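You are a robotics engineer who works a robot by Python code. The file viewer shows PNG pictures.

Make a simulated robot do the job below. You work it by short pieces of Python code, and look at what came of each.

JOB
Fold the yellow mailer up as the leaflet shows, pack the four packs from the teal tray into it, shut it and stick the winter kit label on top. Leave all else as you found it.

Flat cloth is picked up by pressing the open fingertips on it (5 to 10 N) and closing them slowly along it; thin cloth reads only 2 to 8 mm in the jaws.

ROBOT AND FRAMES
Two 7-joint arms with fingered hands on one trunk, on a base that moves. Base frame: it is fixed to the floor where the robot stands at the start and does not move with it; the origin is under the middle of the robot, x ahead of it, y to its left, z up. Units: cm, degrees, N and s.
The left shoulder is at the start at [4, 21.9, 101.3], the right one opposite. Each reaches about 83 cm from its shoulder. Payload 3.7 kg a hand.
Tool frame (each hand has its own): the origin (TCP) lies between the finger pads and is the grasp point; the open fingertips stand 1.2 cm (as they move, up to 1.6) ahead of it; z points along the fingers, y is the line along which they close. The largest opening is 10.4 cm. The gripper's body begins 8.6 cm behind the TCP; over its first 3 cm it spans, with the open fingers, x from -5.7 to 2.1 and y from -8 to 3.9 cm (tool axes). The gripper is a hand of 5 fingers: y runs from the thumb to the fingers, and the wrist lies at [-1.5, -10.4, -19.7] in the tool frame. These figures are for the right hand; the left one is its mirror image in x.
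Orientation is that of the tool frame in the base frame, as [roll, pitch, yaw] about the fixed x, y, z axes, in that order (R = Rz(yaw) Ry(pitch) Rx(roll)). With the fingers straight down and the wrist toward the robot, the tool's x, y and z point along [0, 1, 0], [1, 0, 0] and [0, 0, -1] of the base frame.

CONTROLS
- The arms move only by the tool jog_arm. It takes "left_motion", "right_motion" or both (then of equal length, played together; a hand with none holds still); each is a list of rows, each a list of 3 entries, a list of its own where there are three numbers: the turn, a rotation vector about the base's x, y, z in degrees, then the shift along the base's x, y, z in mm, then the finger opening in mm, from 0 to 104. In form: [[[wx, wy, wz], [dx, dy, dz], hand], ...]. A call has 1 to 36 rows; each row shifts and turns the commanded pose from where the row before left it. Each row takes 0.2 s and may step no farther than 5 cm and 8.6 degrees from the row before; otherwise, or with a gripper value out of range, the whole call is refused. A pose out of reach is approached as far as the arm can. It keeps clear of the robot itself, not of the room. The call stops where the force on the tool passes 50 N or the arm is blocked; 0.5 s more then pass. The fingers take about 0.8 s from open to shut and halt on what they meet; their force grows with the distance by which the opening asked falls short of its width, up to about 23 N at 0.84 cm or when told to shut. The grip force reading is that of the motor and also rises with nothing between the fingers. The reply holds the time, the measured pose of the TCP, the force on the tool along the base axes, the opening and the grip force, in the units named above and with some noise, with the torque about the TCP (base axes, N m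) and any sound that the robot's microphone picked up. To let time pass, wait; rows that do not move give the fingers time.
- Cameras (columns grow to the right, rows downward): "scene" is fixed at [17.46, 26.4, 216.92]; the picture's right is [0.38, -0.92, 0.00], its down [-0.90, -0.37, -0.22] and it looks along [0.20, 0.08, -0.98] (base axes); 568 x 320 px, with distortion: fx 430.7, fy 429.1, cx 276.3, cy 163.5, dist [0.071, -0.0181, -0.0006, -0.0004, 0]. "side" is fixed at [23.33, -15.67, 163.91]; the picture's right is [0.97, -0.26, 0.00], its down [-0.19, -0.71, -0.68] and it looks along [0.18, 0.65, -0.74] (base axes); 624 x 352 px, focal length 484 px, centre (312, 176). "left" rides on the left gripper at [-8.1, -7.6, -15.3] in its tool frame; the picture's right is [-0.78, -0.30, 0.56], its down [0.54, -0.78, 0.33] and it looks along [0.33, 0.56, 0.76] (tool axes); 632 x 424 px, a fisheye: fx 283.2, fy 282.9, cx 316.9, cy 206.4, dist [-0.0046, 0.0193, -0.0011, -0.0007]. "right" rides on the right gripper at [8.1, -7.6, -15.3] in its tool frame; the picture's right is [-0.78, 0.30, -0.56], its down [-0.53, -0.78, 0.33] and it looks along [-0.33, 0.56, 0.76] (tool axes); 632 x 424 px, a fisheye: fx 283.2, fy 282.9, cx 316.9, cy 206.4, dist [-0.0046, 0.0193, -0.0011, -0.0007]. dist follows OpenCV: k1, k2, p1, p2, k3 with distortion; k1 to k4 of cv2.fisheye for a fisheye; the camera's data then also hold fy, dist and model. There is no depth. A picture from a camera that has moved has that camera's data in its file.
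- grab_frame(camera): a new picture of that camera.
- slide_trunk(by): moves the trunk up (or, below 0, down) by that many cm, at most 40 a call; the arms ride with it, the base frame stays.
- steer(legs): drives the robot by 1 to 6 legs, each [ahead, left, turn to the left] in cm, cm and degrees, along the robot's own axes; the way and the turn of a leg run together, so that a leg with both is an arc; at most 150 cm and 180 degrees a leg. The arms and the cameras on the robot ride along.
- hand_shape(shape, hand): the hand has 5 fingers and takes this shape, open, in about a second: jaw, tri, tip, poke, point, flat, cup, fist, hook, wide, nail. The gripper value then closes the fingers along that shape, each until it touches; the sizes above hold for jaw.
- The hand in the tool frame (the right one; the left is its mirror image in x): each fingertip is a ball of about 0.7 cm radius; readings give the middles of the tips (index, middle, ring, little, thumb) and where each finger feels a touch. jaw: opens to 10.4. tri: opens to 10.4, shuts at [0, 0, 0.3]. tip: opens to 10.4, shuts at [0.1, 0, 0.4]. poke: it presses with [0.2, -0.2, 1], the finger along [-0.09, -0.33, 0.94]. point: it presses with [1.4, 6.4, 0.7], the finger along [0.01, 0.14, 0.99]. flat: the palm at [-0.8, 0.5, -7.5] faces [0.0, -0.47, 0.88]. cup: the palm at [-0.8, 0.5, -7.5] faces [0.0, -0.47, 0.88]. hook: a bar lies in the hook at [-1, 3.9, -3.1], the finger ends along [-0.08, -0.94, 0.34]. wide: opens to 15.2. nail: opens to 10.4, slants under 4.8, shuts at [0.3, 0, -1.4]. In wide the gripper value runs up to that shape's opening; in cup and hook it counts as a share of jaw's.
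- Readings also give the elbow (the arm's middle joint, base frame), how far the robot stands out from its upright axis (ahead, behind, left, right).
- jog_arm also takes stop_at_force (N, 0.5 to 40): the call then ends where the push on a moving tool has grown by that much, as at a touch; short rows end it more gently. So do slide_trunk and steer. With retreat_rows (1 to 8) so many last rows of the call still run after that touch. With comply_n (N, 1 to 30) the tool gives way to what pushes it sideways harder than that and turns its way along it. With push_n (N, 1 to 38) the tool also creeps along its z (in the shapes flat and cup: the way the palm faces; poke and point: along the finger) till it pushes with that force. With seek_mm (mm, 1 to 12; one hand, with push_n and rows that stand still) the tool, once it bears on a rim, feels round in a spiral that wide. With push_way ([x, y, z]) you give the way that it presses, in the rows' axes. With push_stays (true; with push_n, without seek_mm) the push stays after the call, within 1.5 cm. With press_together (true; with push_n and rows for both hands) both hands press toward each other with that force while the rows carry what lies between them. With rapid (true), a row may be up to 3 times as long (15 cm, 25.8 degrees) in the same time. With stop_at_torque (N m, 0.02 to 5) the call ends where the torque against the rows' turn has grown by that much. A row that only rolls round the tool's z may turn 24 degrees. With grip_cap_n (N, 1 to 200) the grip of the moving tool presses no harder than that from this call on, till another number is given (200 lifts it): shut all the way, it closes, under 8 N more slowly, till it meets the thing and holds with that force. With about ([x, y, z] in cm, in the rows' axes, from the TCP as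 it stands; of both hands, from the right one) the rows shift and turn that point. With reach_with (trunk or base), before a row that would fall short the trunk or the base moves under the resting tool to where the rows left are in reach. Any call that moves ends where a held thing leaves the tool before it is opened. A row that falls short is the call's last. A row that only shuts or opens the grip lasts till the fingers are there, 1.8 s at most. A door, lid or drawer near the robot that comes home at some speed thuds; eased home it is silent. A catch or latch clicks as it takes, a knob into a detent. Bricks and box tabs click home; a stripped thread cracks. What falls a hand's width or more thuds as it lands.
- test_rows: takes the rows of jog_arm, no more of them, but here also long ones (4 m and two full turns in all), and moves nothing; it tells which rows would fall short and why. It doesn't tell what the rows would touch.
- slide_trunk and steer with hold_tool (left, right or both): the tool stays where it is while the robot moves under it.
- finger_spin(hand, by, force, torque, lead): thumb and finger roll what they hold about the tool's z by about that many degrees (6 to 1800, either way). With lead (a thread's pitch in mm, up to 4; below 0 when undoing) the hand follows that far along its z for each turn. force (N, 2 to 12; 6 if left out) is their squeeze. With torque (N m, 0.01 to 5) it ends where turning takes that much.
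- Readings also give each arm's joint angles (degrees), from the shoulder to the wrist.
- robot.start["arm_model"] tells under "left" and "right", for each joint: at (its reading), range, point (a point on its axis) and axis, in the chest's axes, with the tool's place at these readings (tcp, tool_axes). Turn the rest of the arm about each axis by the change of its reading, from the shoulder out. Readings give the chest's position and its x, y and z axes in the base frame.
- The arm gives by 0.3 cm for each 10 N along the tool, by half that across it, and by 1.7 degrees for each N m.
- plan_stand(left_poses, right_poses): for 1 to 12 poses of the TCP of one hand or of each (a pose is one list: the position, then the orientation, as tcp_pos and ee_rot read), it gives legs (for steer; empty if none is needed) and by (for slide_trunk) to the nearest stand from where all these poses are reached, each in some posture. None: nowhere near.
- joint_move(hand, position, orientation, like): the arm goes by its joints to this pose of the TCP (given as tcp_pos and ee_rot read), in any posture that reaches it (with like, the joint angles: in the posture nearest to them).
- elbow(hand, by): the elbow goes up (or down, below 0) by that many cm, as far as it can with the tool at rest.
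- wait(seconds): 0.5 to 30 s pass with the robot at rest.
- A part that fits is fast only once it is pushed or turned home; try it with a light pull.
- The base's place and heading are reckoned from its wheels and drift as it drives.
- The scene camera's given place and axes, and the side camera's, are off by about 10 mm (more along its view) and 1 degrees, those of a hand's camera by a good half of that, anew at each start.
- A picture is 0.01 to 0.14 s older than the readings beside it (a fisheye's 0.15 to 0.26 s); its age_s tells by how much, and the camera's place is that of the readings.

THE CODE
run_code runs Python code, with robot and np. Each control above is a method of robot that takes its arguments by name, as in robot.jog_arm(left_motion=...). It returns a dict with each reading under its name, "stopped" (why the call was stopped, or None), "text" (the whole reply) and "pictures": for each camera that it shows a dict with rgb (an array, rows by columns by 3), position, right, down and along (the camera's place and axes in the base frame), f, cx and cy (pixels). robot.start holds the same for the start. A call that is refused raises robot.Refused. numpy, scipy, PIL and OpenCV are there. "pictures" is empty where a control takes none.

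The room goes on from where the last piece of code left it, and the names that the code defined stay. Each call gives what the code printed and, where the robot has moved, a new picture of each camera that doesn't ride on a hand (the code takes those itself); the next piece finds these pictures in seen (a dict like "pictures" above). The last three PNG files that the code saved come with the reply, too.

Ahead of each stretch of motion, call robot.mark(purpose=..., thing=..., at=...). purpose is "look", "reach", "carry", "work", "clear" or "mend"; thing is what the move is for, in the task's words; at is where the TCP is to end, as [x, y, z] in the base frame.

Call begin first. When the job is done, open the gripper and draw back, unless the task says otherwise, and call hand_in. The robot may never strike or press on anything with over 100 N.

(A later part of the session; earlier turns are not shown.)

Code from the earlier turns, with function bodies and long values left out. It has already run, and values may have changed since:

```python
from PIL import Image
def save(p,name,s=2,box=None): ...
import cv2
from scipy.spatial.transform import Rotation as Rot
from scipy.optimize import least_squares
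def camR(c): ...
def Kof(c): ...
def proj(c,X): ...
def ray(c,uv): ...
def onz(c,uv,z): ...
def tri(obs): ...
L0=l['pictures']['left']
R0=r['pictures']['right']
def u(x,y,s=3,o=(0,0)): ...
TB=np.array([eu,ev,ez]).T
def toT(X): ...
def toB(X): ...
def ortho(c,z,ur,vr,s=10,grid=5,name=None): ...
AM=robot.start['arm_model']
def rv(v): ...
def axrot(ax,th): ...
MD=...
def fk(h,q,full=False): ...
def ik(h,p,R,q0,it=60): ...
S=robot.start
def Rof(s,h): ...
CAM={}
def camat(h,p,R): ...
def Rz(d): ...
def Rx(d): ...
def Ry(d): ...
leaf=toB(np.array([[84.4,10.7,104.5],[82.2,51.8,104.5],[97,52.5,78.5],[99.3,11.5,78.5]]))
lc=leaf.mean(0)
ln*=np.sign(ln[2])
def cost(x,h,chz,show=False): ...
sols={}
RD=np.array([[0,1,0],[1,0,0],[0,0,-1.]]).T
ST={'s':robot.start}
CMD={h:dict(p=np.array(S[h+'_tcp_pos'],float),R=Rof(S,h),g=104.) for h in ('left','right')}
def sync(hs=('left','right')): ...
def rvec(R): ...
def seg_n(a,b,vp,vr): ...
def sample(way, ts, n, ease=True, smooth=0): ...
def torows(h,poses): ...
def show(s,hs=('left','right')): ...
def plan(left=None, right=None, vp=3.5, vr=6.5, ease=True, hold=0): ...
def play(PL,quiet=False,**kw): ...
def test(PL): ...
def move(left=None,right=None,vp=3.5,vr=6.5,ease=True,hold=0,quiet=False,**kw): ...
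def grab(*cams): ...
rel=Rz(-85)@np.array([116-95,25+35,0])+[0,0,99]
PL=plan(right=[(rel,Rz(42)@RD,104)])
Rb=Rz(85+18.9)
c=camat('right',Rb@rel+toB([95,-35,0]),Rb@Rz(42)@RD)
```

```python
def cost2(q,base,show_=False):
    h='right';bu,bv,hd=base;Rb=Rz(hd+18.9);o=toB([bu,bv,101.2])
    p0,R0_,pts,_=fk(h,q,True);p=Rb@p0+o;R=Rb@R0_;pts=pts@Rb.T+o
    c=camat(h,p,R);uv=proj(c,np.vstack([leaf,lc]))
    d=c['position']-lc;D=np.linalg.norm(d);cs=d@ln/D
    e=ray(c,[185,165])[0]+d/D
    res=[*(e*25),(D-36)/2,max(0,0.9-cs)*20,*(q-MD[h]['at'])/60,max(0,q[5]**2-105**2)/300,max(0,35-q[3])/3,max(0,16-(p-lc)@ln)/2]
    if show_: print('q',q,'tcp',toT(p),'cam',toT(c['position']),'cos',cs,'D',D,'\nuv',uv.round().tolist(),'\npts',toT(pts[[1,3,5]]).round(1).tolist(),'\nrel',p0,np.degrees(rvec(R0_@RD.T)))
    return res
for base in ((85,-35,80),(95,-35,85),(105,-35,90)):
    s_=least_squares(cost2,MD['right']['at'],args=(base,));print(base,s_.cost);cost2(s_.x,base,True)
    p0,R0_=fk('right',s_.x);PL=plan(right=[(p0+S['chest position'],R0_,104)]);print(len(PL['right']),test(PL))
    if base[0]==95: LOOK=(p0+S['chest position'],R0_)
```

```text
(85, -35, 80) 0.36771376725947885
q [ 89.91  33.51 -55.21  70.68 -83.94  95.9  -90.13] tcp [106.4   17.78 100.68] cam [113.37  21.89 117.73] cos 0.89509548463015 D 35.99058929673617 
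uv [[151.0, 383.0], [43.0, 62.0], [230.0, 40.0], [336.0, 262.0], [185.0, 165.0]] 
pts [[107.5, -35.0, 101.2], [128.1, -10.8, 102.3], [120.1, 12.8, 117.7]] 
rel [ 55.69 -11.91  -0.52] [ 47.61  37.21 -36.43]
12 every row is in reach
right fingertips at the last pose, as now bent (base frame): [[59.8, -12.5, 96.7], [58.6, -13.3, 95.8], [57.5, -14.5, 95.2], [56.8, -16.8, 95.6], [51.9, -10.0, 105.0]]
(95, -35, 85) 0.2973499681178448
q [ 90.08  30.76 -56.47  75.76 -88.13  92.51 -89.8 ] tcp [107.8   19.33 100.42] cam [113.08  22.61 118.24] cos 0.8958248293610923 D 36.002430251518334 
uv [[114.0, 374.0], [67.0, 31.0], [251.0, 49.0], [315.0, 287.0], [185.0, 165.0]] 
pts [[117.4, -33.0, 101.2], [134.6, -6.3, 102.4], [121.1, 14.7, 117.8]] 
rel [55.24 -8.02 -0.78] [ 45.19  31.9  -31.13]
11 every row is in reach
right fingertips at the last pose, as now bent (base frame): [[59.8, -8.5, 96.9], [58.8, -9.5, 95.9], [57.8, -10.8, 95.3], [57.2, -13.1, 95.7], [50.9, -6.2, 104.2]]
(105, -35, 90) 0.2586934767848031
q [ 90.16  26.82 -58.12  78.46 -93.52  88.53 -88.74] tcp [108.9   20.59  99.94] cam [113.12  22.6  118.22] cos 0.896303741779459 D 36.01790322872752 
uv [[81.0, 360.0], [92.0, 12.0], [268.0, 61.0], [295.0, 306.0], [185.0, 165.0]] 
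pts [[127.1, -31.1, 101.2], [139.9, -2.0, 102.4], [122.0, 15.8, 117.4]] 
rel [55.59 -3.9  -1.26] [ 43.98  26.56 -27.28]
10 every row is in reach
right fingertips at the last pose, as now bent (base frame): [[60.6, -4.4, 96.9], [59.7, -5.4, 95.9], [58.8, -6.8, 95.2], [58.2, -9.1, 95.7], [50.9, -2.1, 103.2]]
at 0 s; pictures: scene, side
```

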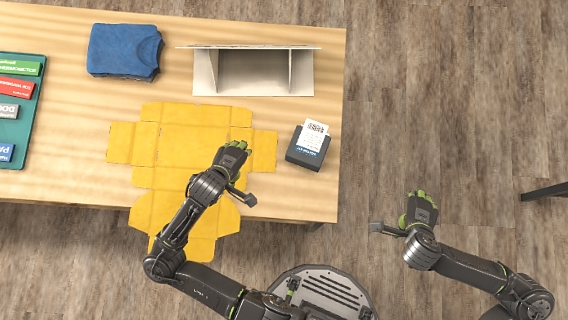

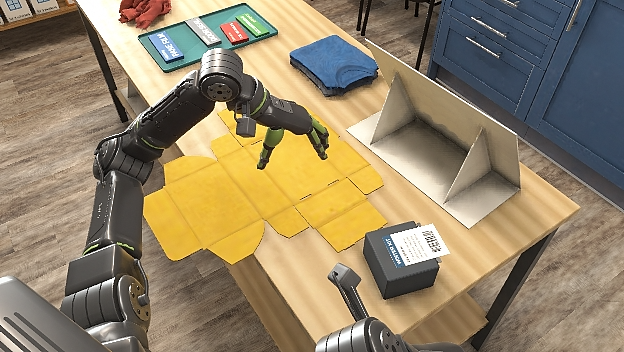

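```python
s_=least_squares(cost2,MD['right']['at'],args=((87,-35,81),));p0,R0_=fk('right',s_.x);LOOK=(p0+S['chest position'],R0_)
def basepose():
    x,y,h=ST['s']['robot x, y, heading'];t=toT([x,y,0]);return np.array([t[0],t[1],h-18.9])
def leg(a,b):
    th=b[2]-a[2];d=Rz(-a[2]-th/2)@np.array([b[0]-a[0],b[1]-a[1],0]);k=1 if abs(th)<1e-3 else np.radians(th/2)/np.sin(np.radians(th/2))
    return [round(d[0]*k,2),round(d[1]*k,2),round(th,2)]
def drive(*goals,**kw):
    a_=basepose();legs=[]
    for g in goals: legs.append(leg(a_,g));a_=np.array(g,float)
    s=robot.steer(legs=legs,**kw);ST['s']=s;sync();print(legs,'->',basepose());show(s);return s
robot.mark(purpose='look',thing='leaflet',at=(Rz(81+18.9)@LOOK[0]+toB([87,-35,0])).tolist())
move(right=[(LOOK[0],LOOK[1],104)])
drive((25,-36,0))
```

```text
t 3.5 stopped None
right T [ 49.05 -28.25 100.77] err [-0.06 -0.01  0.1 ] rot err [0.1 0.2 0.1] F [-0.76 -0.37 -0.4 ] w 10.37 ff 0.1 q [ 94.  35. -64.  72. -79.  91. -91.]
  | right joints allow a turn about the tool's z of: [50.0, -80.0]
[[np.float64(30.75), np.float64(-31.48), np.float64(19.0)]] -> [ 25.15 -36.17  -1.1 ]
t 6.6 stopped None
left T [ 62.88   9.17 100.3 ] err [0. 0. 0.] rot err [0. 0. 0.] F [-0.35 -0.09  0.4 ] w 10.37 ff 0.1 q [ 15.  85.  29. 109.  88. -98.  16.]
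right T [ 80.54 -47.96 100.72] err [0. 0. 0.] rot err [0. 0. 0.] F [-0.28  0.1   0.5 ] w 10.37 ff 0.1 q [ 94.  35. -64.  72. -79.  91. -91.]
at 7 s; pictures: scene, side
```

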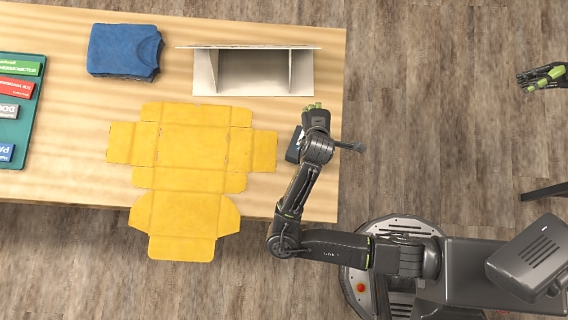

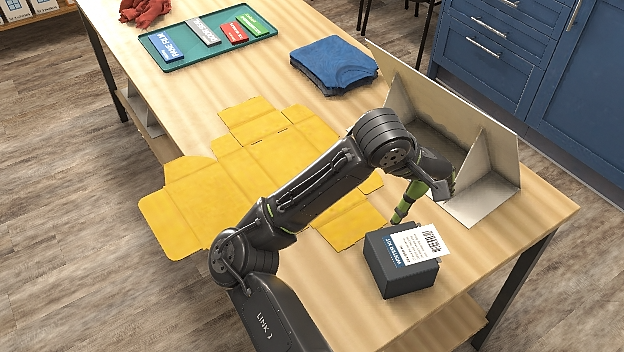

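```python
def avg(cam,n=6):
    fs=[grab(cam) for i in range(n)];c=dict(fs[-1]);c['rgb']=np.mean([f['rgb'] for f in fs],0).round().astype(np.uint8);return c
L1=avg('left');R1=avg('right');SC1=avg('scene');SD1=avg('side')
save(np.hstack([L1['rgb'],R1['rgb']]),'hands.png',1.5)
save(SC1,'c.png',6,(95,90,345,270))
save(SD1,'d.png',5,(130,80,460,310))
```

```text
at 7 s; pictures: hands.png, c.png, d.png
```

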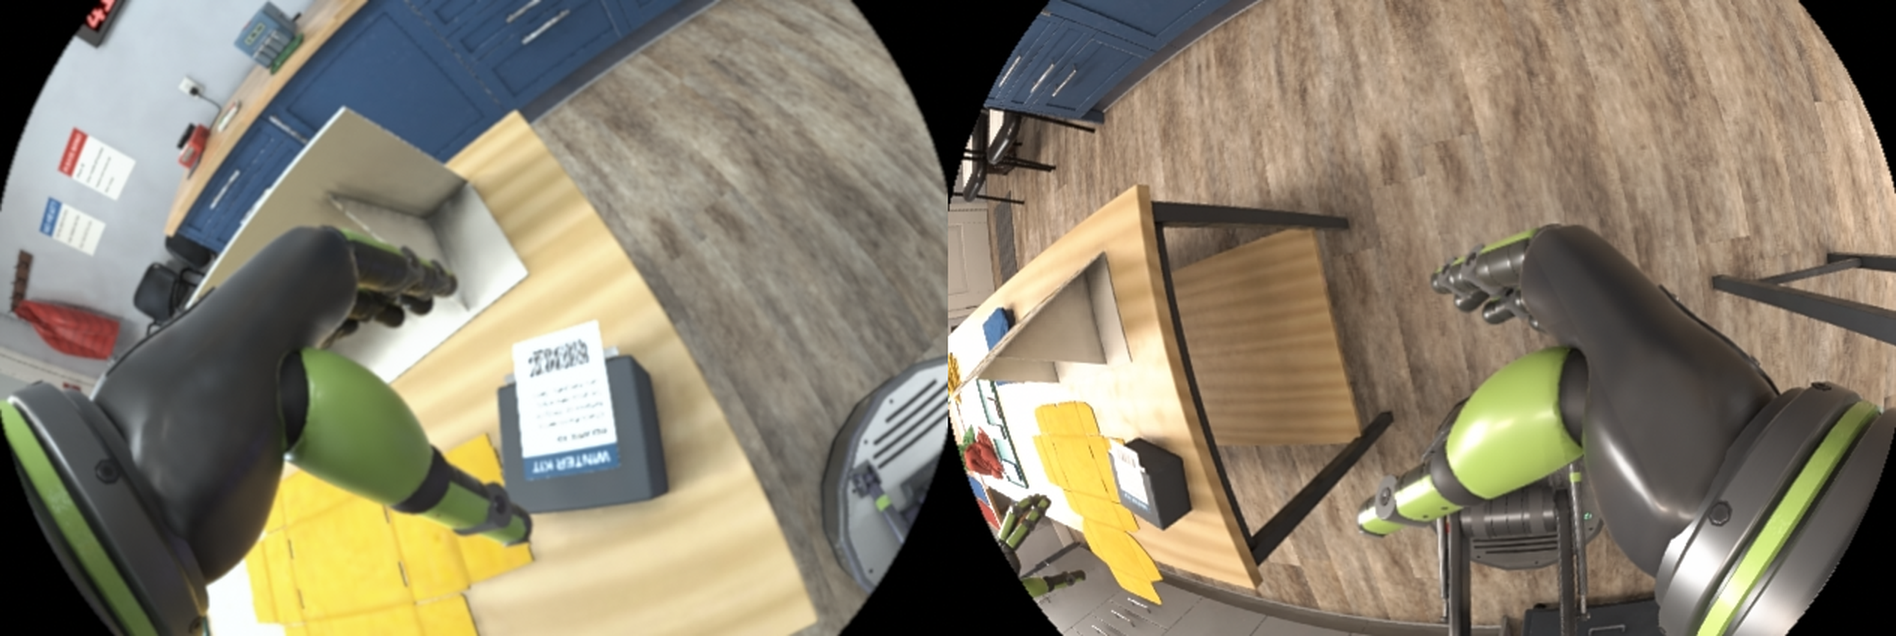

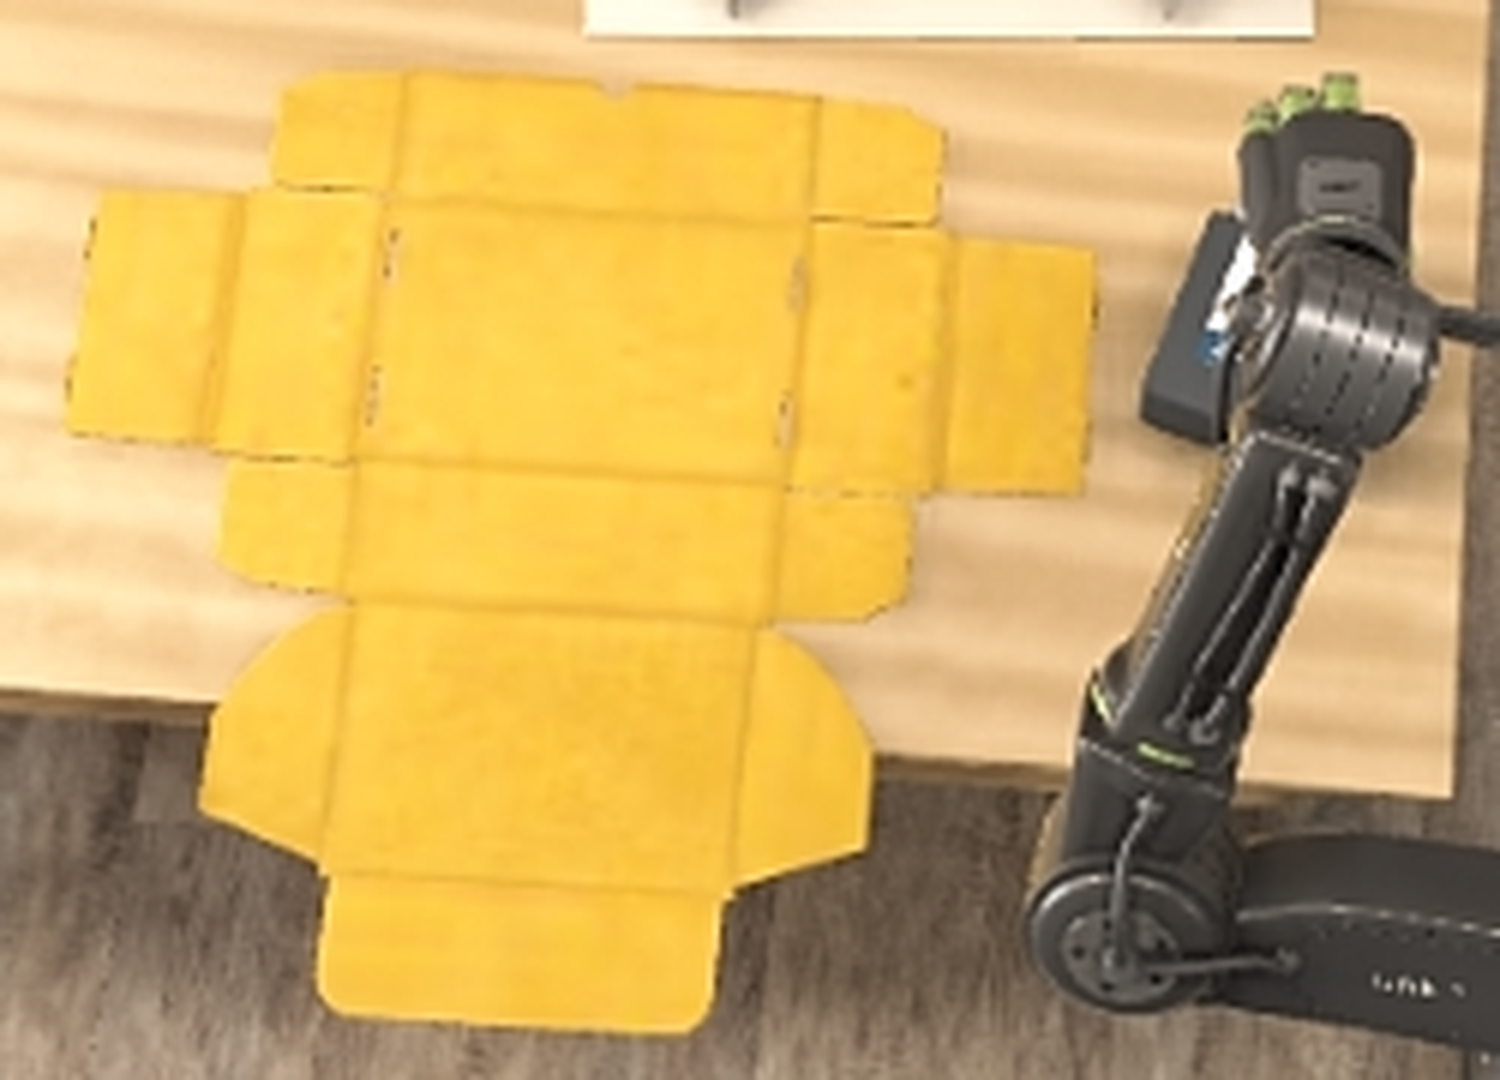

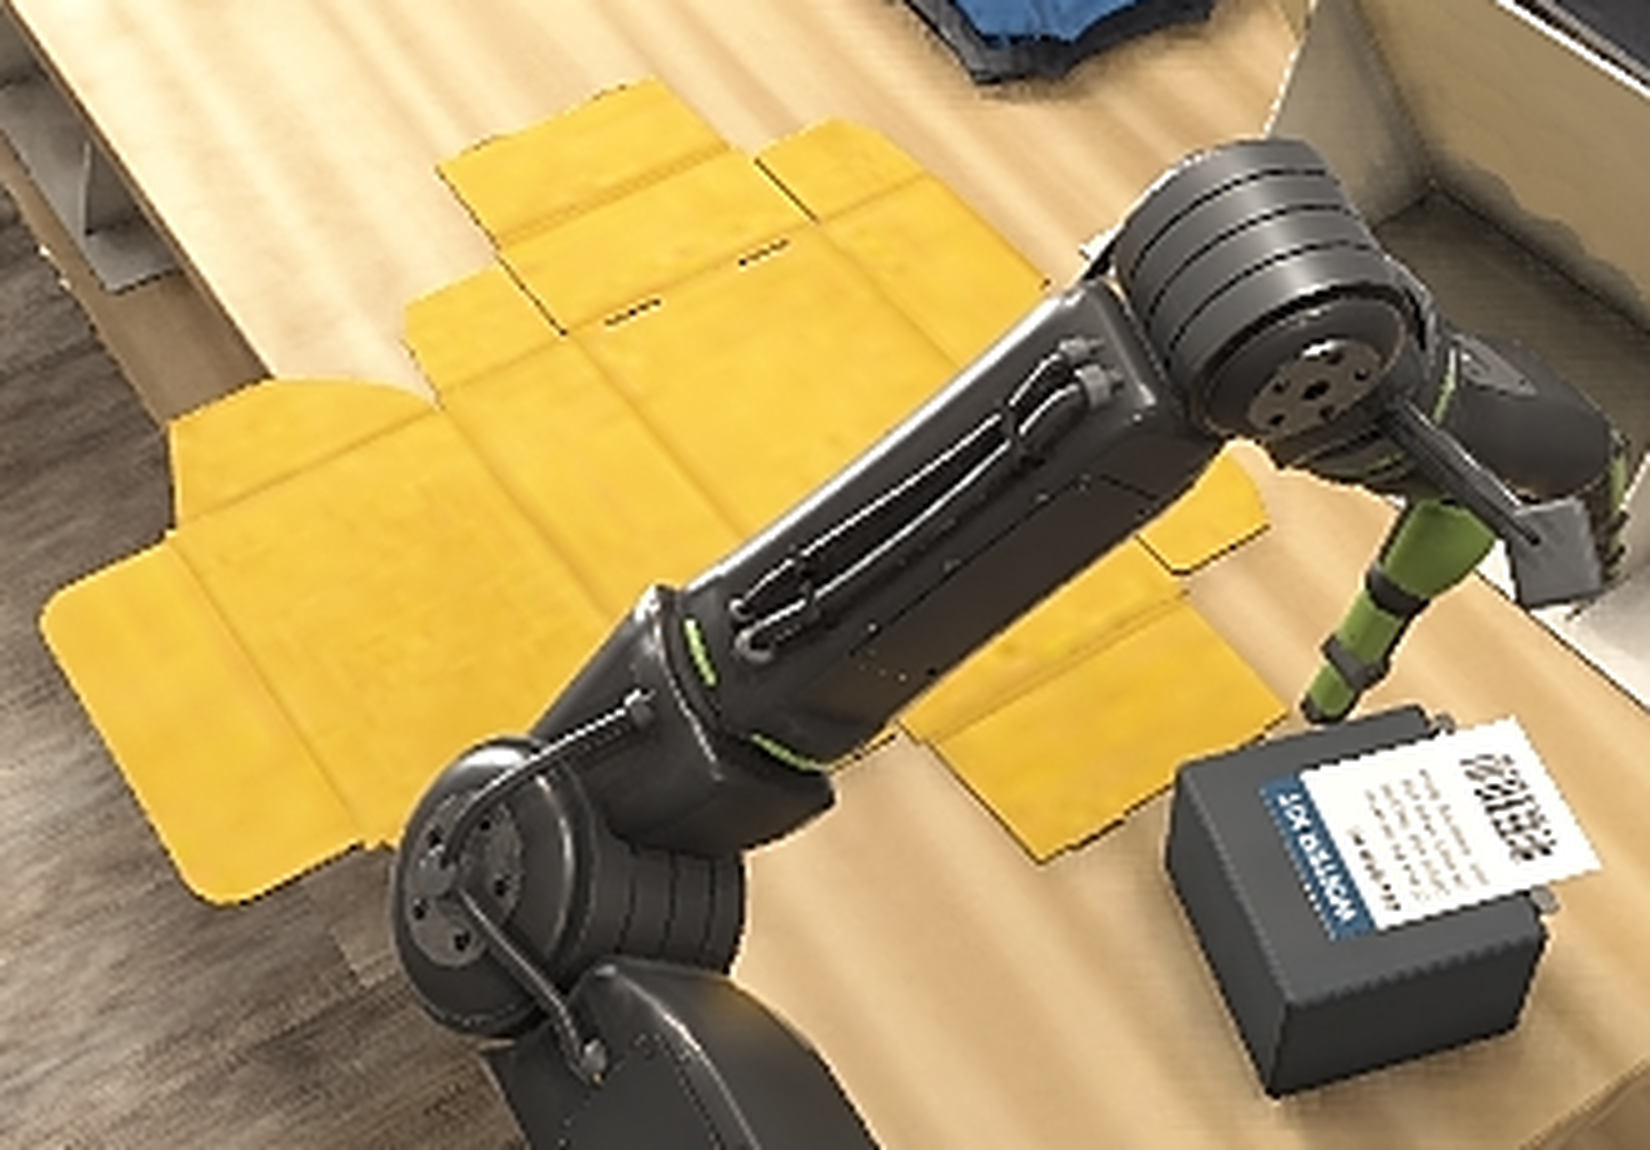

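```python
drive((87,-35.5,81))
R2=avg('right',10);L2=avg('left',4);SC2=avg('scene',10);SD2=avg('side',10)
save(R2,'r.png',2.5)
def warp_quad(c,Q,W,H):
    s_,t_=np.meshgrid(np.linspace(-.08,1.08,W),np.linspace(-.08,1.08,H))
    X=Q[0]+s_.ravel()[:,None]*(Q[1]-Q[0])+t_.ravel()[:,None]*(Q[3]-Q[0])
    p=proj(c,X).reshape(H,W,2).astype(np.float32);return cv2.remap(c['rgb'],p[...,0],p[...,1],cv2.INTER_LANCZOS4)
Image.fromarray(warp_quad(R2,leaf,1640,1200)).save('leaf.png')
```

```text
[[np.float64(52.19), np.float64(-42.77), np.float64(82.1)]] -> [ 87.07 -36.    78.2 ]
t 10.8 stopped None
left T [ 49.53  10.04 100.26] err [0. 0. 0.] rot err [0. 0. 0.] F [0.35 0.72 0.3 ] w 10.37 ff 0.1 q [ 15.  85.  29. 108.  88. -98.  16.]
right T [108.8   16.65 100.55] err [0. 0. 0.] rot err [0. 0. 0.] F [-0.22 -0.03  0.1 ] w 10.37 ff 0.0 q [ 94.  35. -64.  72. -79.  91. -91.]
  | cut short: leg 1
at 11 s; pictures: scene, side, r.png, leaf.png
```

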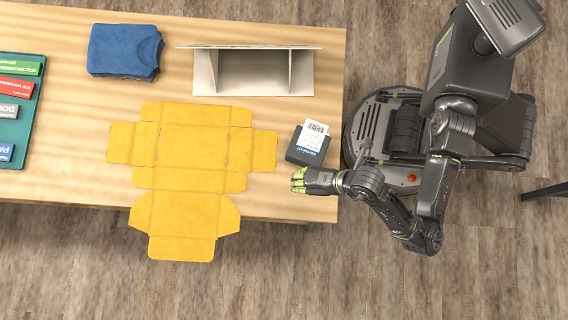

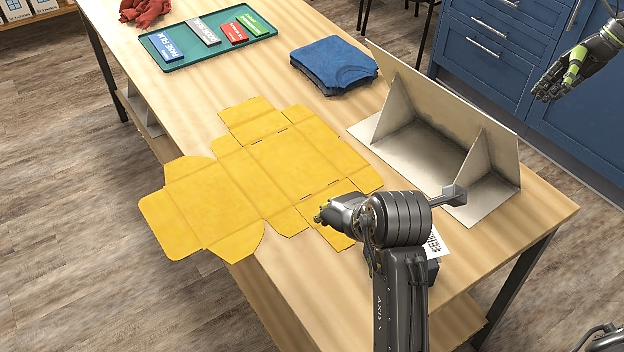

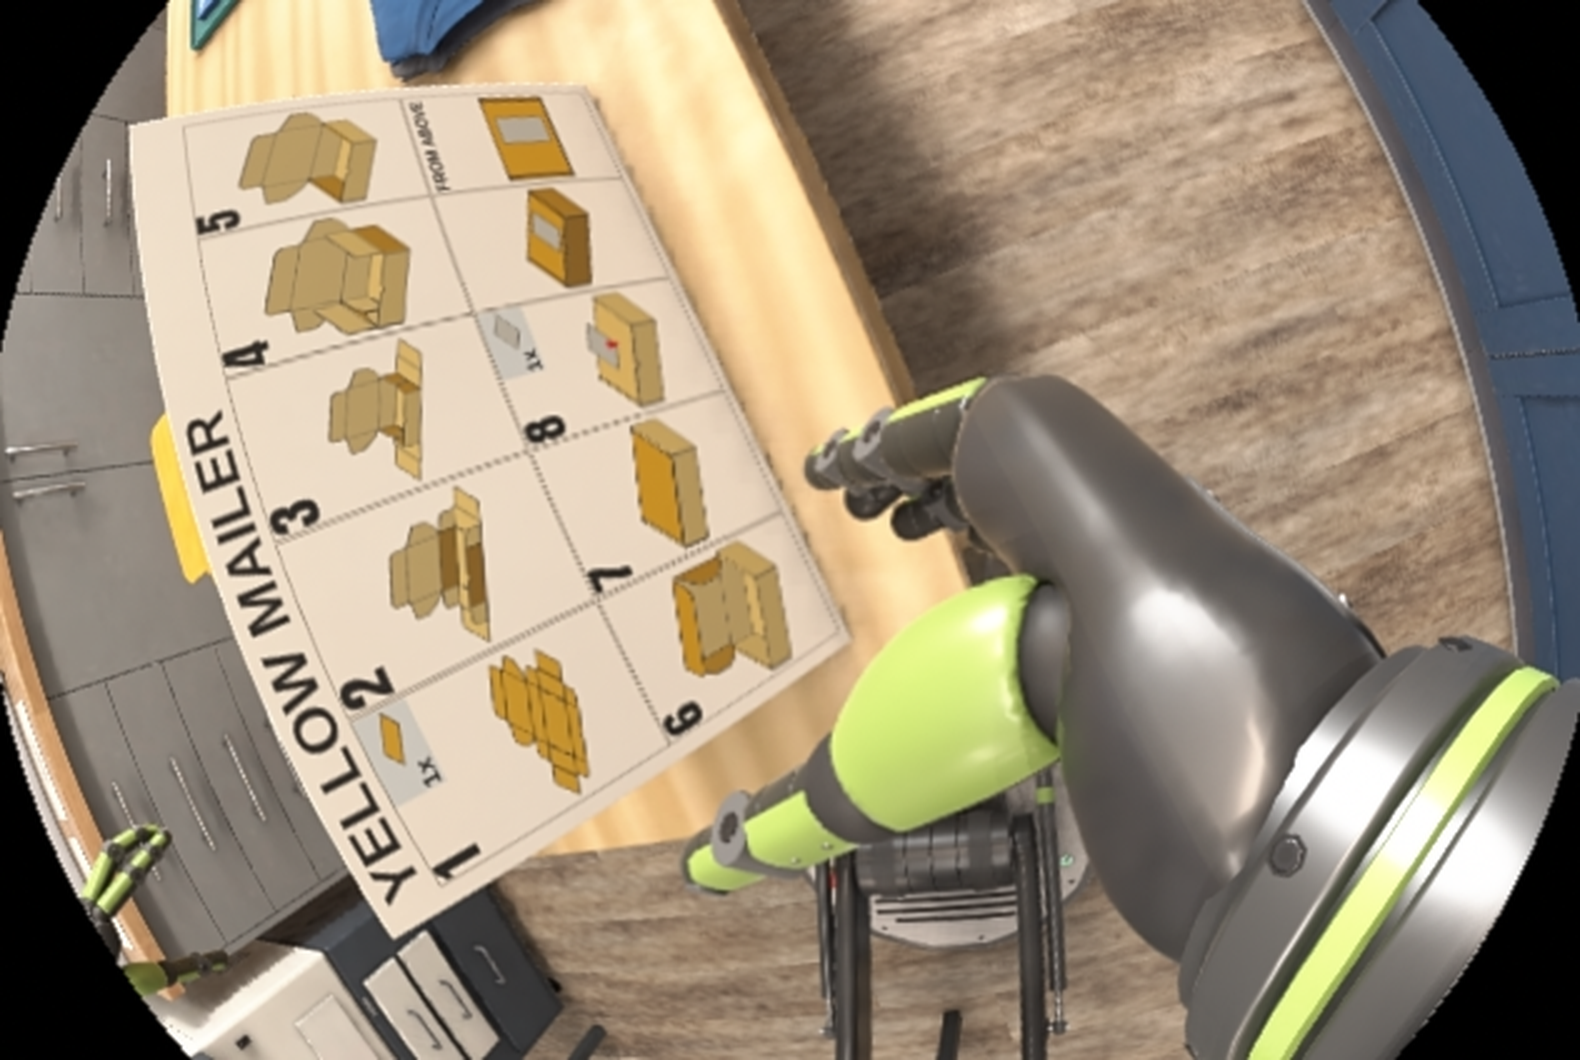

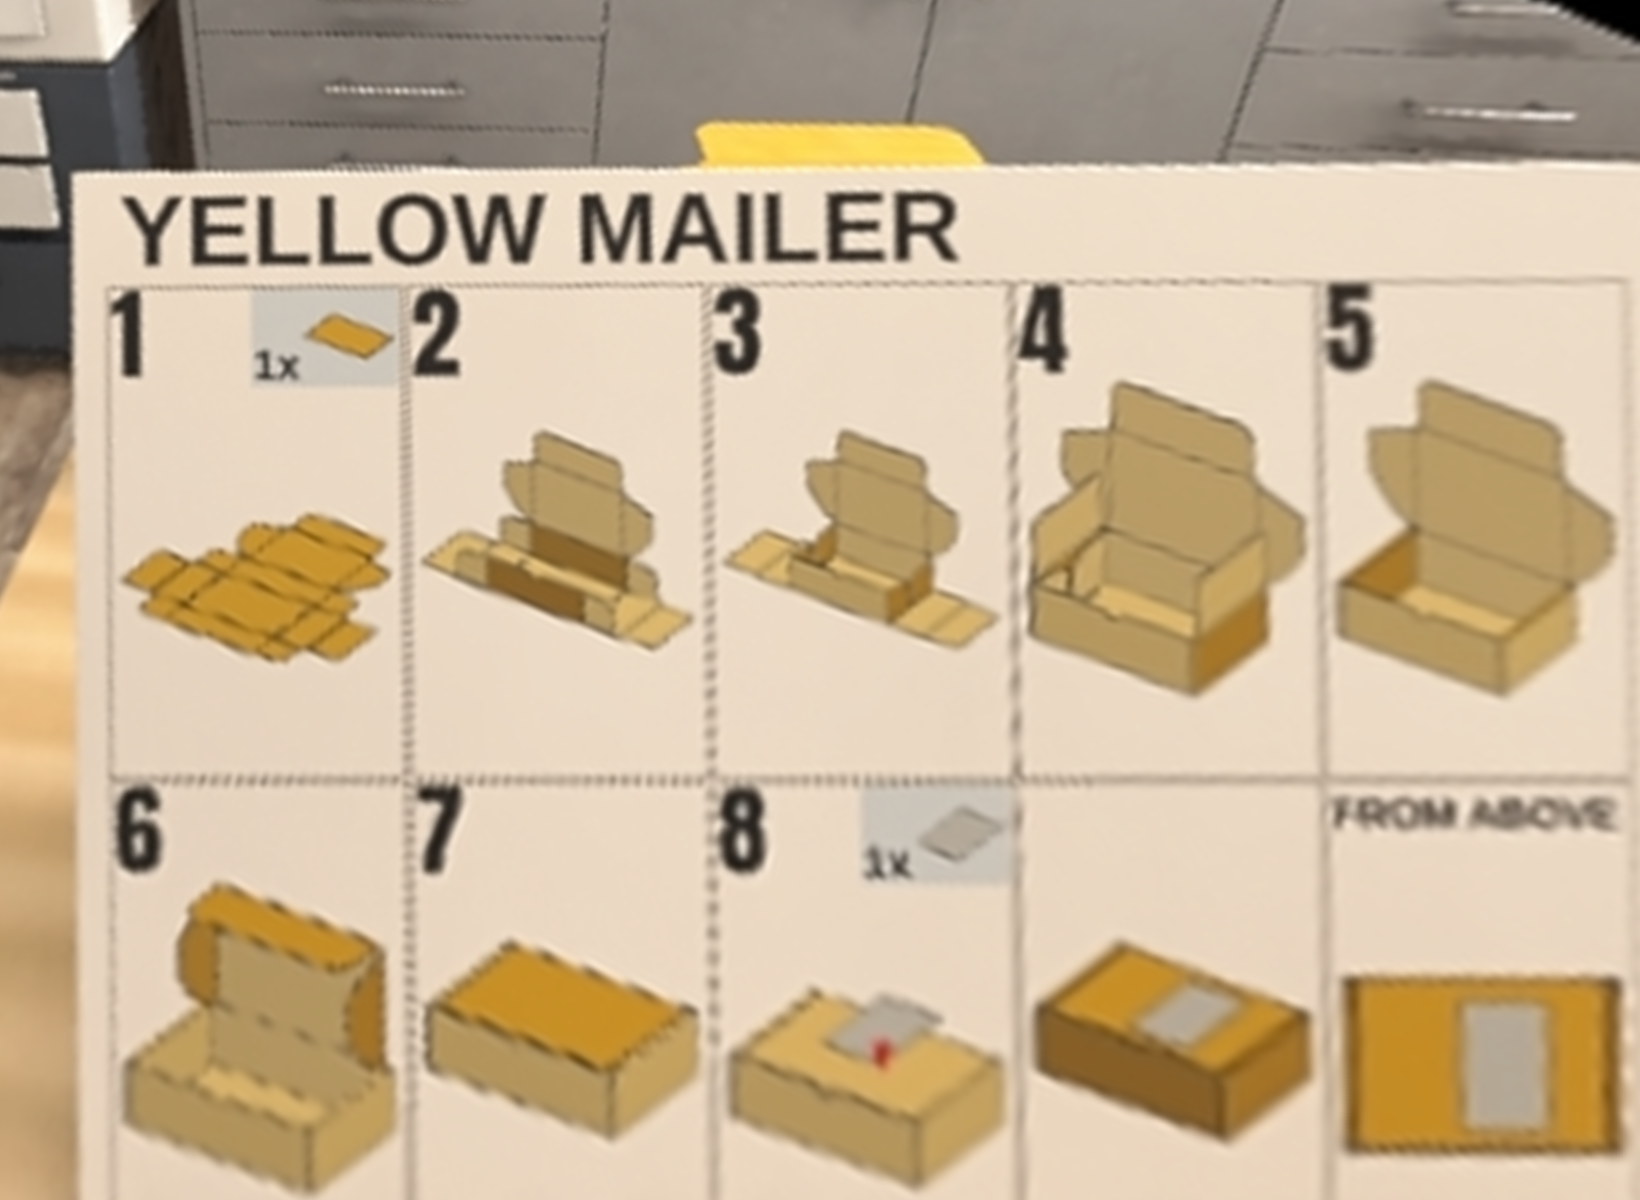

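```python
print(ST['s']['text'])
cs_=np.array([u(393,937,2.5),u(129,125,2.5),u(590,86,2.5),u(852,638,2.5)])
d=ray(R2,cs_)@camR(R2).T;n_=d[:,:2]/d[:,2:]
H=cv2.getPerspectiveTransform(np.float32([[0,0],[1,0],[1,1],[0,1]]),n_.astype(np.float32))
def leafview(x0,x1,y0,y1,s):
    W=int((x1-x0)*41.2*s);Hh=int((y1-y0)*30*s)
    s_,t_=np.meshgrid(np.linspace(x0,x1,W),np.linspace(y0,y1,Hh));q=np.c_[s_.ravel(),t_.ravel(),np.ones(s_.size)]@H.T
    X=(q/q[:,2:])@camR(R2)+R2['position'];p=proj(R2,X).reshape(Hh,W,2).astype(np.float32);return cv2.remap(R2['rgb'],p[...,0],p[...,1],cv2.INTER_LANCZOS4)
Image.fromarray(leafview(0.2,1,0.15,0.5,55)).save('a.png');Image.fromarray(leafview(0,1,0.55,1,45)).save('b.png');save(L2,'l.png',2)
```

```text
time: 10.8
left_tcp_pos: [43.61, 25.54, 100.26]
left_ee_rot: [-179.8, 0.1, -172.8]
left_ft_force: [0.1, 0.8, 0.3]
left_moment: [0.03, -0.01, 0.0]
left_gripper_width: 10.37
left_finger_force: 0.1
left_shape: jaw
left_fingertips: [[-0.69, 5.82, 0.22], [1.07, 5.92, 0.39], [2.85, 5.98, -0.03], [4.33, 5.68, -1.87], [0.0, -5.88, 0.15]]
left_joint angles: [15.4, 84.8, 28.7, 108.5, 87.7, -98.2, 16.2]
left_elbow: [39.68, -6.14, 99.74]
right_tcp_pos: [97.54, 50.99, 100.55]
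right_ee_rot: [-126.3, -27.6, 134.5]
right_ft_force: [-0.2, -0.1, 0.1]
right_moment: [0.0, 0.02, -0.01]
right_gripper_width: 10.37
right_finger_force: 0.0
right_shape: jaw
right_fingertips: [[0.56, 5.75, 0.28], [-1.14, 5.87, 0.47], [-2.75, 5.9, 0.0], [-4.3, 5.7, -1.92], [-0.04, -5.88, 0.21]]
right_joint angles: [94.3, 35.3, -63.7, 72.1, -78.6, 91.0, -90.6]
right_elbow: [128.48, 29.8, 104.2]
trunk travel left (down, up): [-24.9, 22.2]
robot x, y, heading: [94.04, -5.85, 97.1]
stands out: [61.9, 41.9, 59.8, 46.4]
chest position: [93.64, -5.27, 101.19]
chest axes: [[-0.1244, 0.9922, -0.0013], [-0.9922, -0.1244, -0.0011], [-0.0012, 0.0012, 1.0]]
cut short: leg 1
at 11 s; pictures: a.png, b.png, l.png
```

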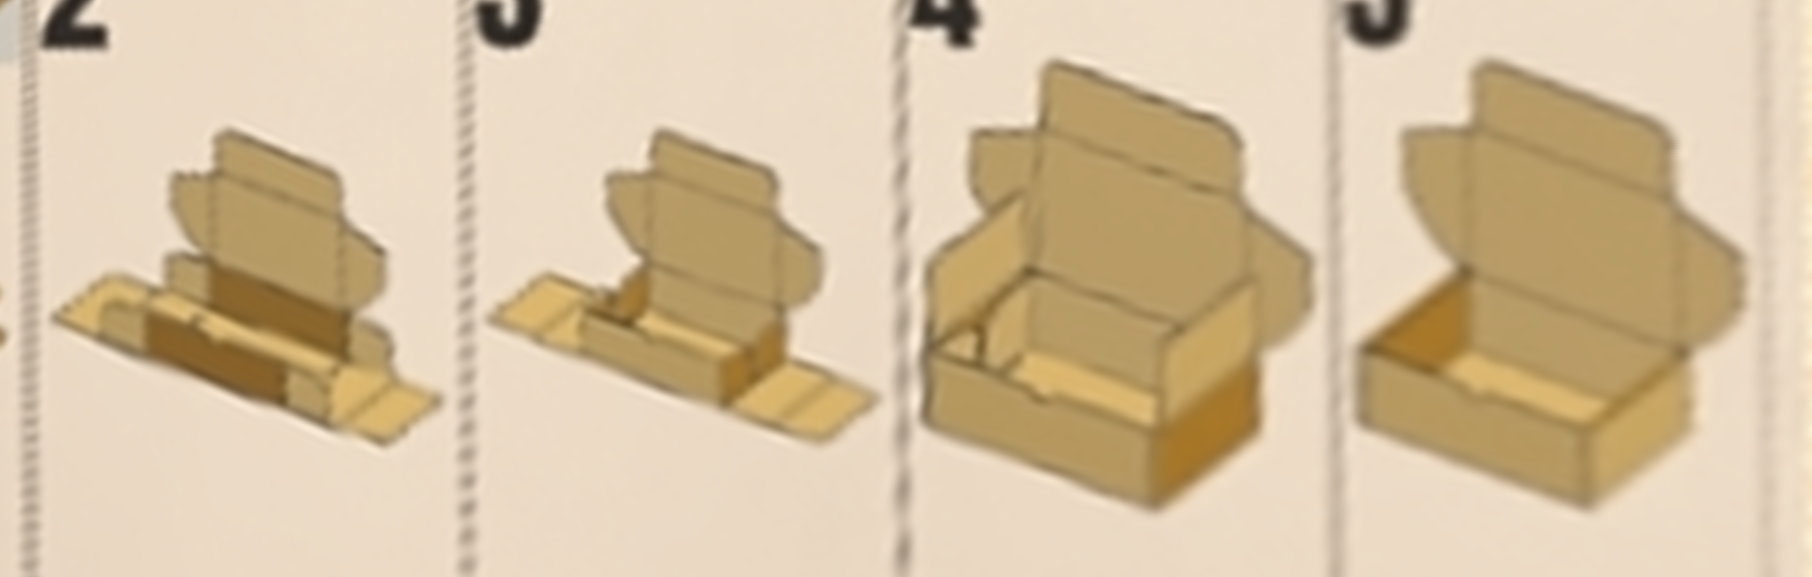

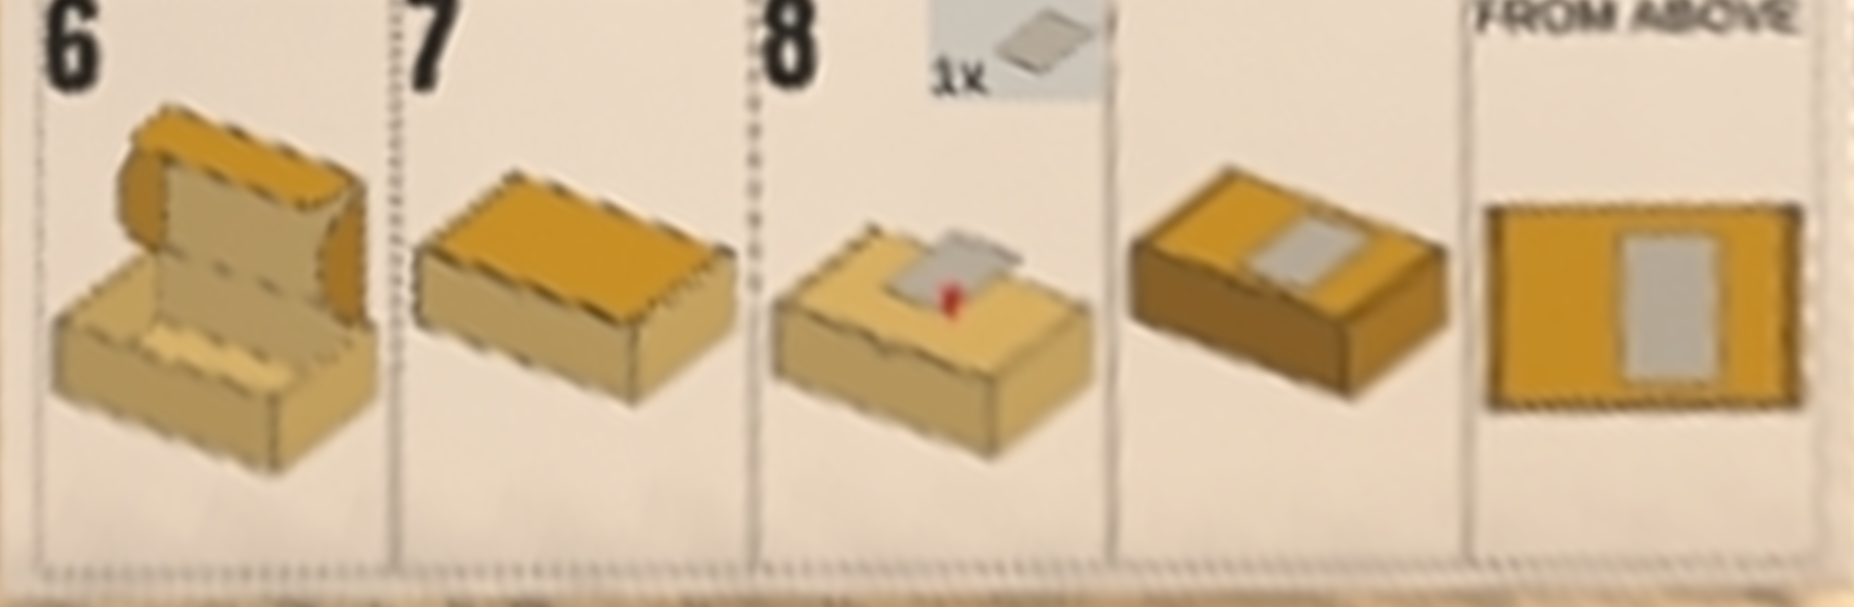

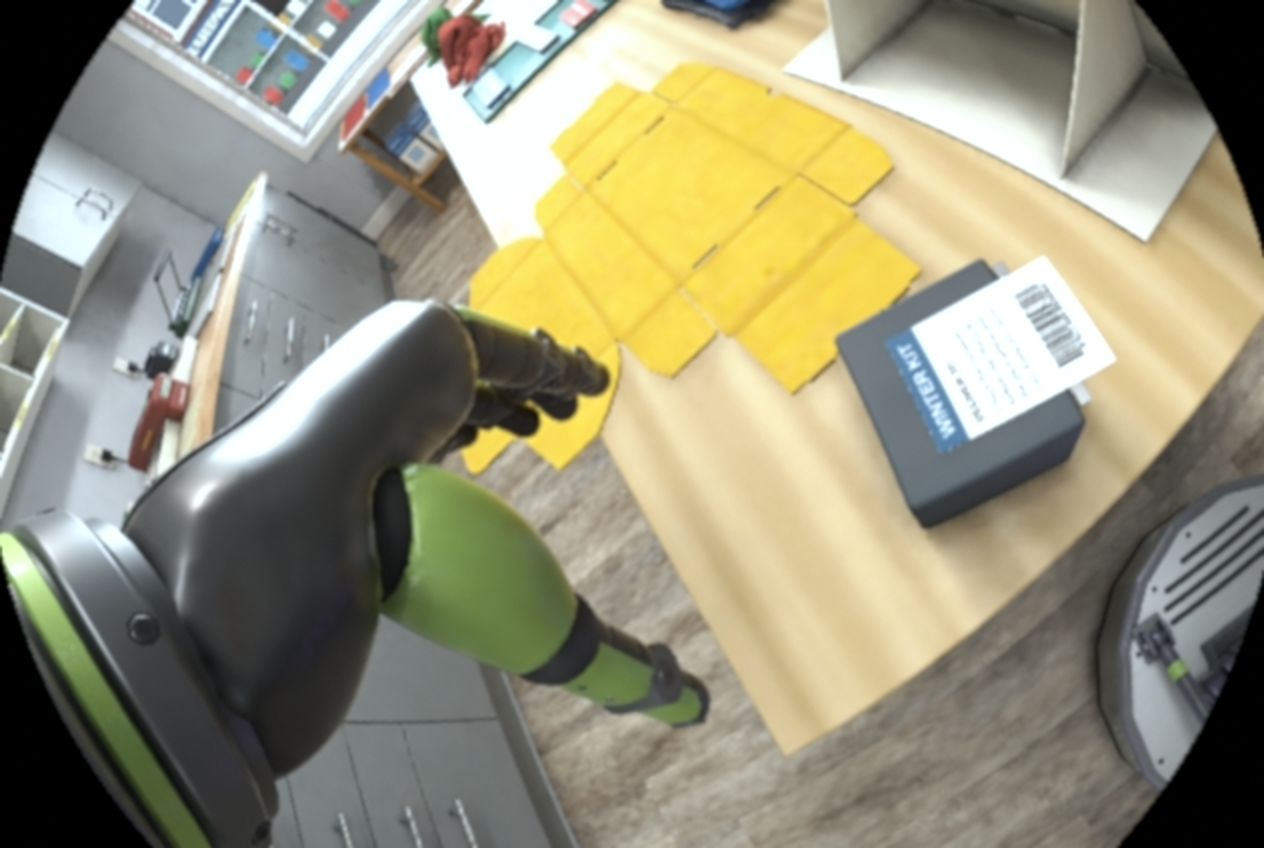

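```python
import time
print('cabinet foot',toT(onz(L2,[u(500,672,2),u(580,845,2),u(400,290,2)],0)))
print('R2 cab',toT(onz(R2,[u(250,940,2.5),u(345,880,2.5),u(560,1010,2.5),u(490,890,2.5)],0)))
ortho(SC2,78.3,(21,79),(19,80),22,grid=2,name='o1.png');ortho(SD2,78.3,(21,79),(19,80),22,grid=2,name='o2.png');ortho(L2,78.3,(21,79),(19,80),22,grid=2,name='o3.png')
```

```text
cabinet foot [[-52.83  60.13   0.  ]
 [-52.33   5.9    0.  ]
 [-40.78 257.07   0.  ]]
R2 cab [[-256.88  -67.32    0.  ]
 [-121.05  -36.31    0.  ]
 [ -47.27  -87.39    0.  ]
 [ -44.5   -43.24    0.  ]]
at 11 s; pictures: o1.png, o2.png, o3.png
```

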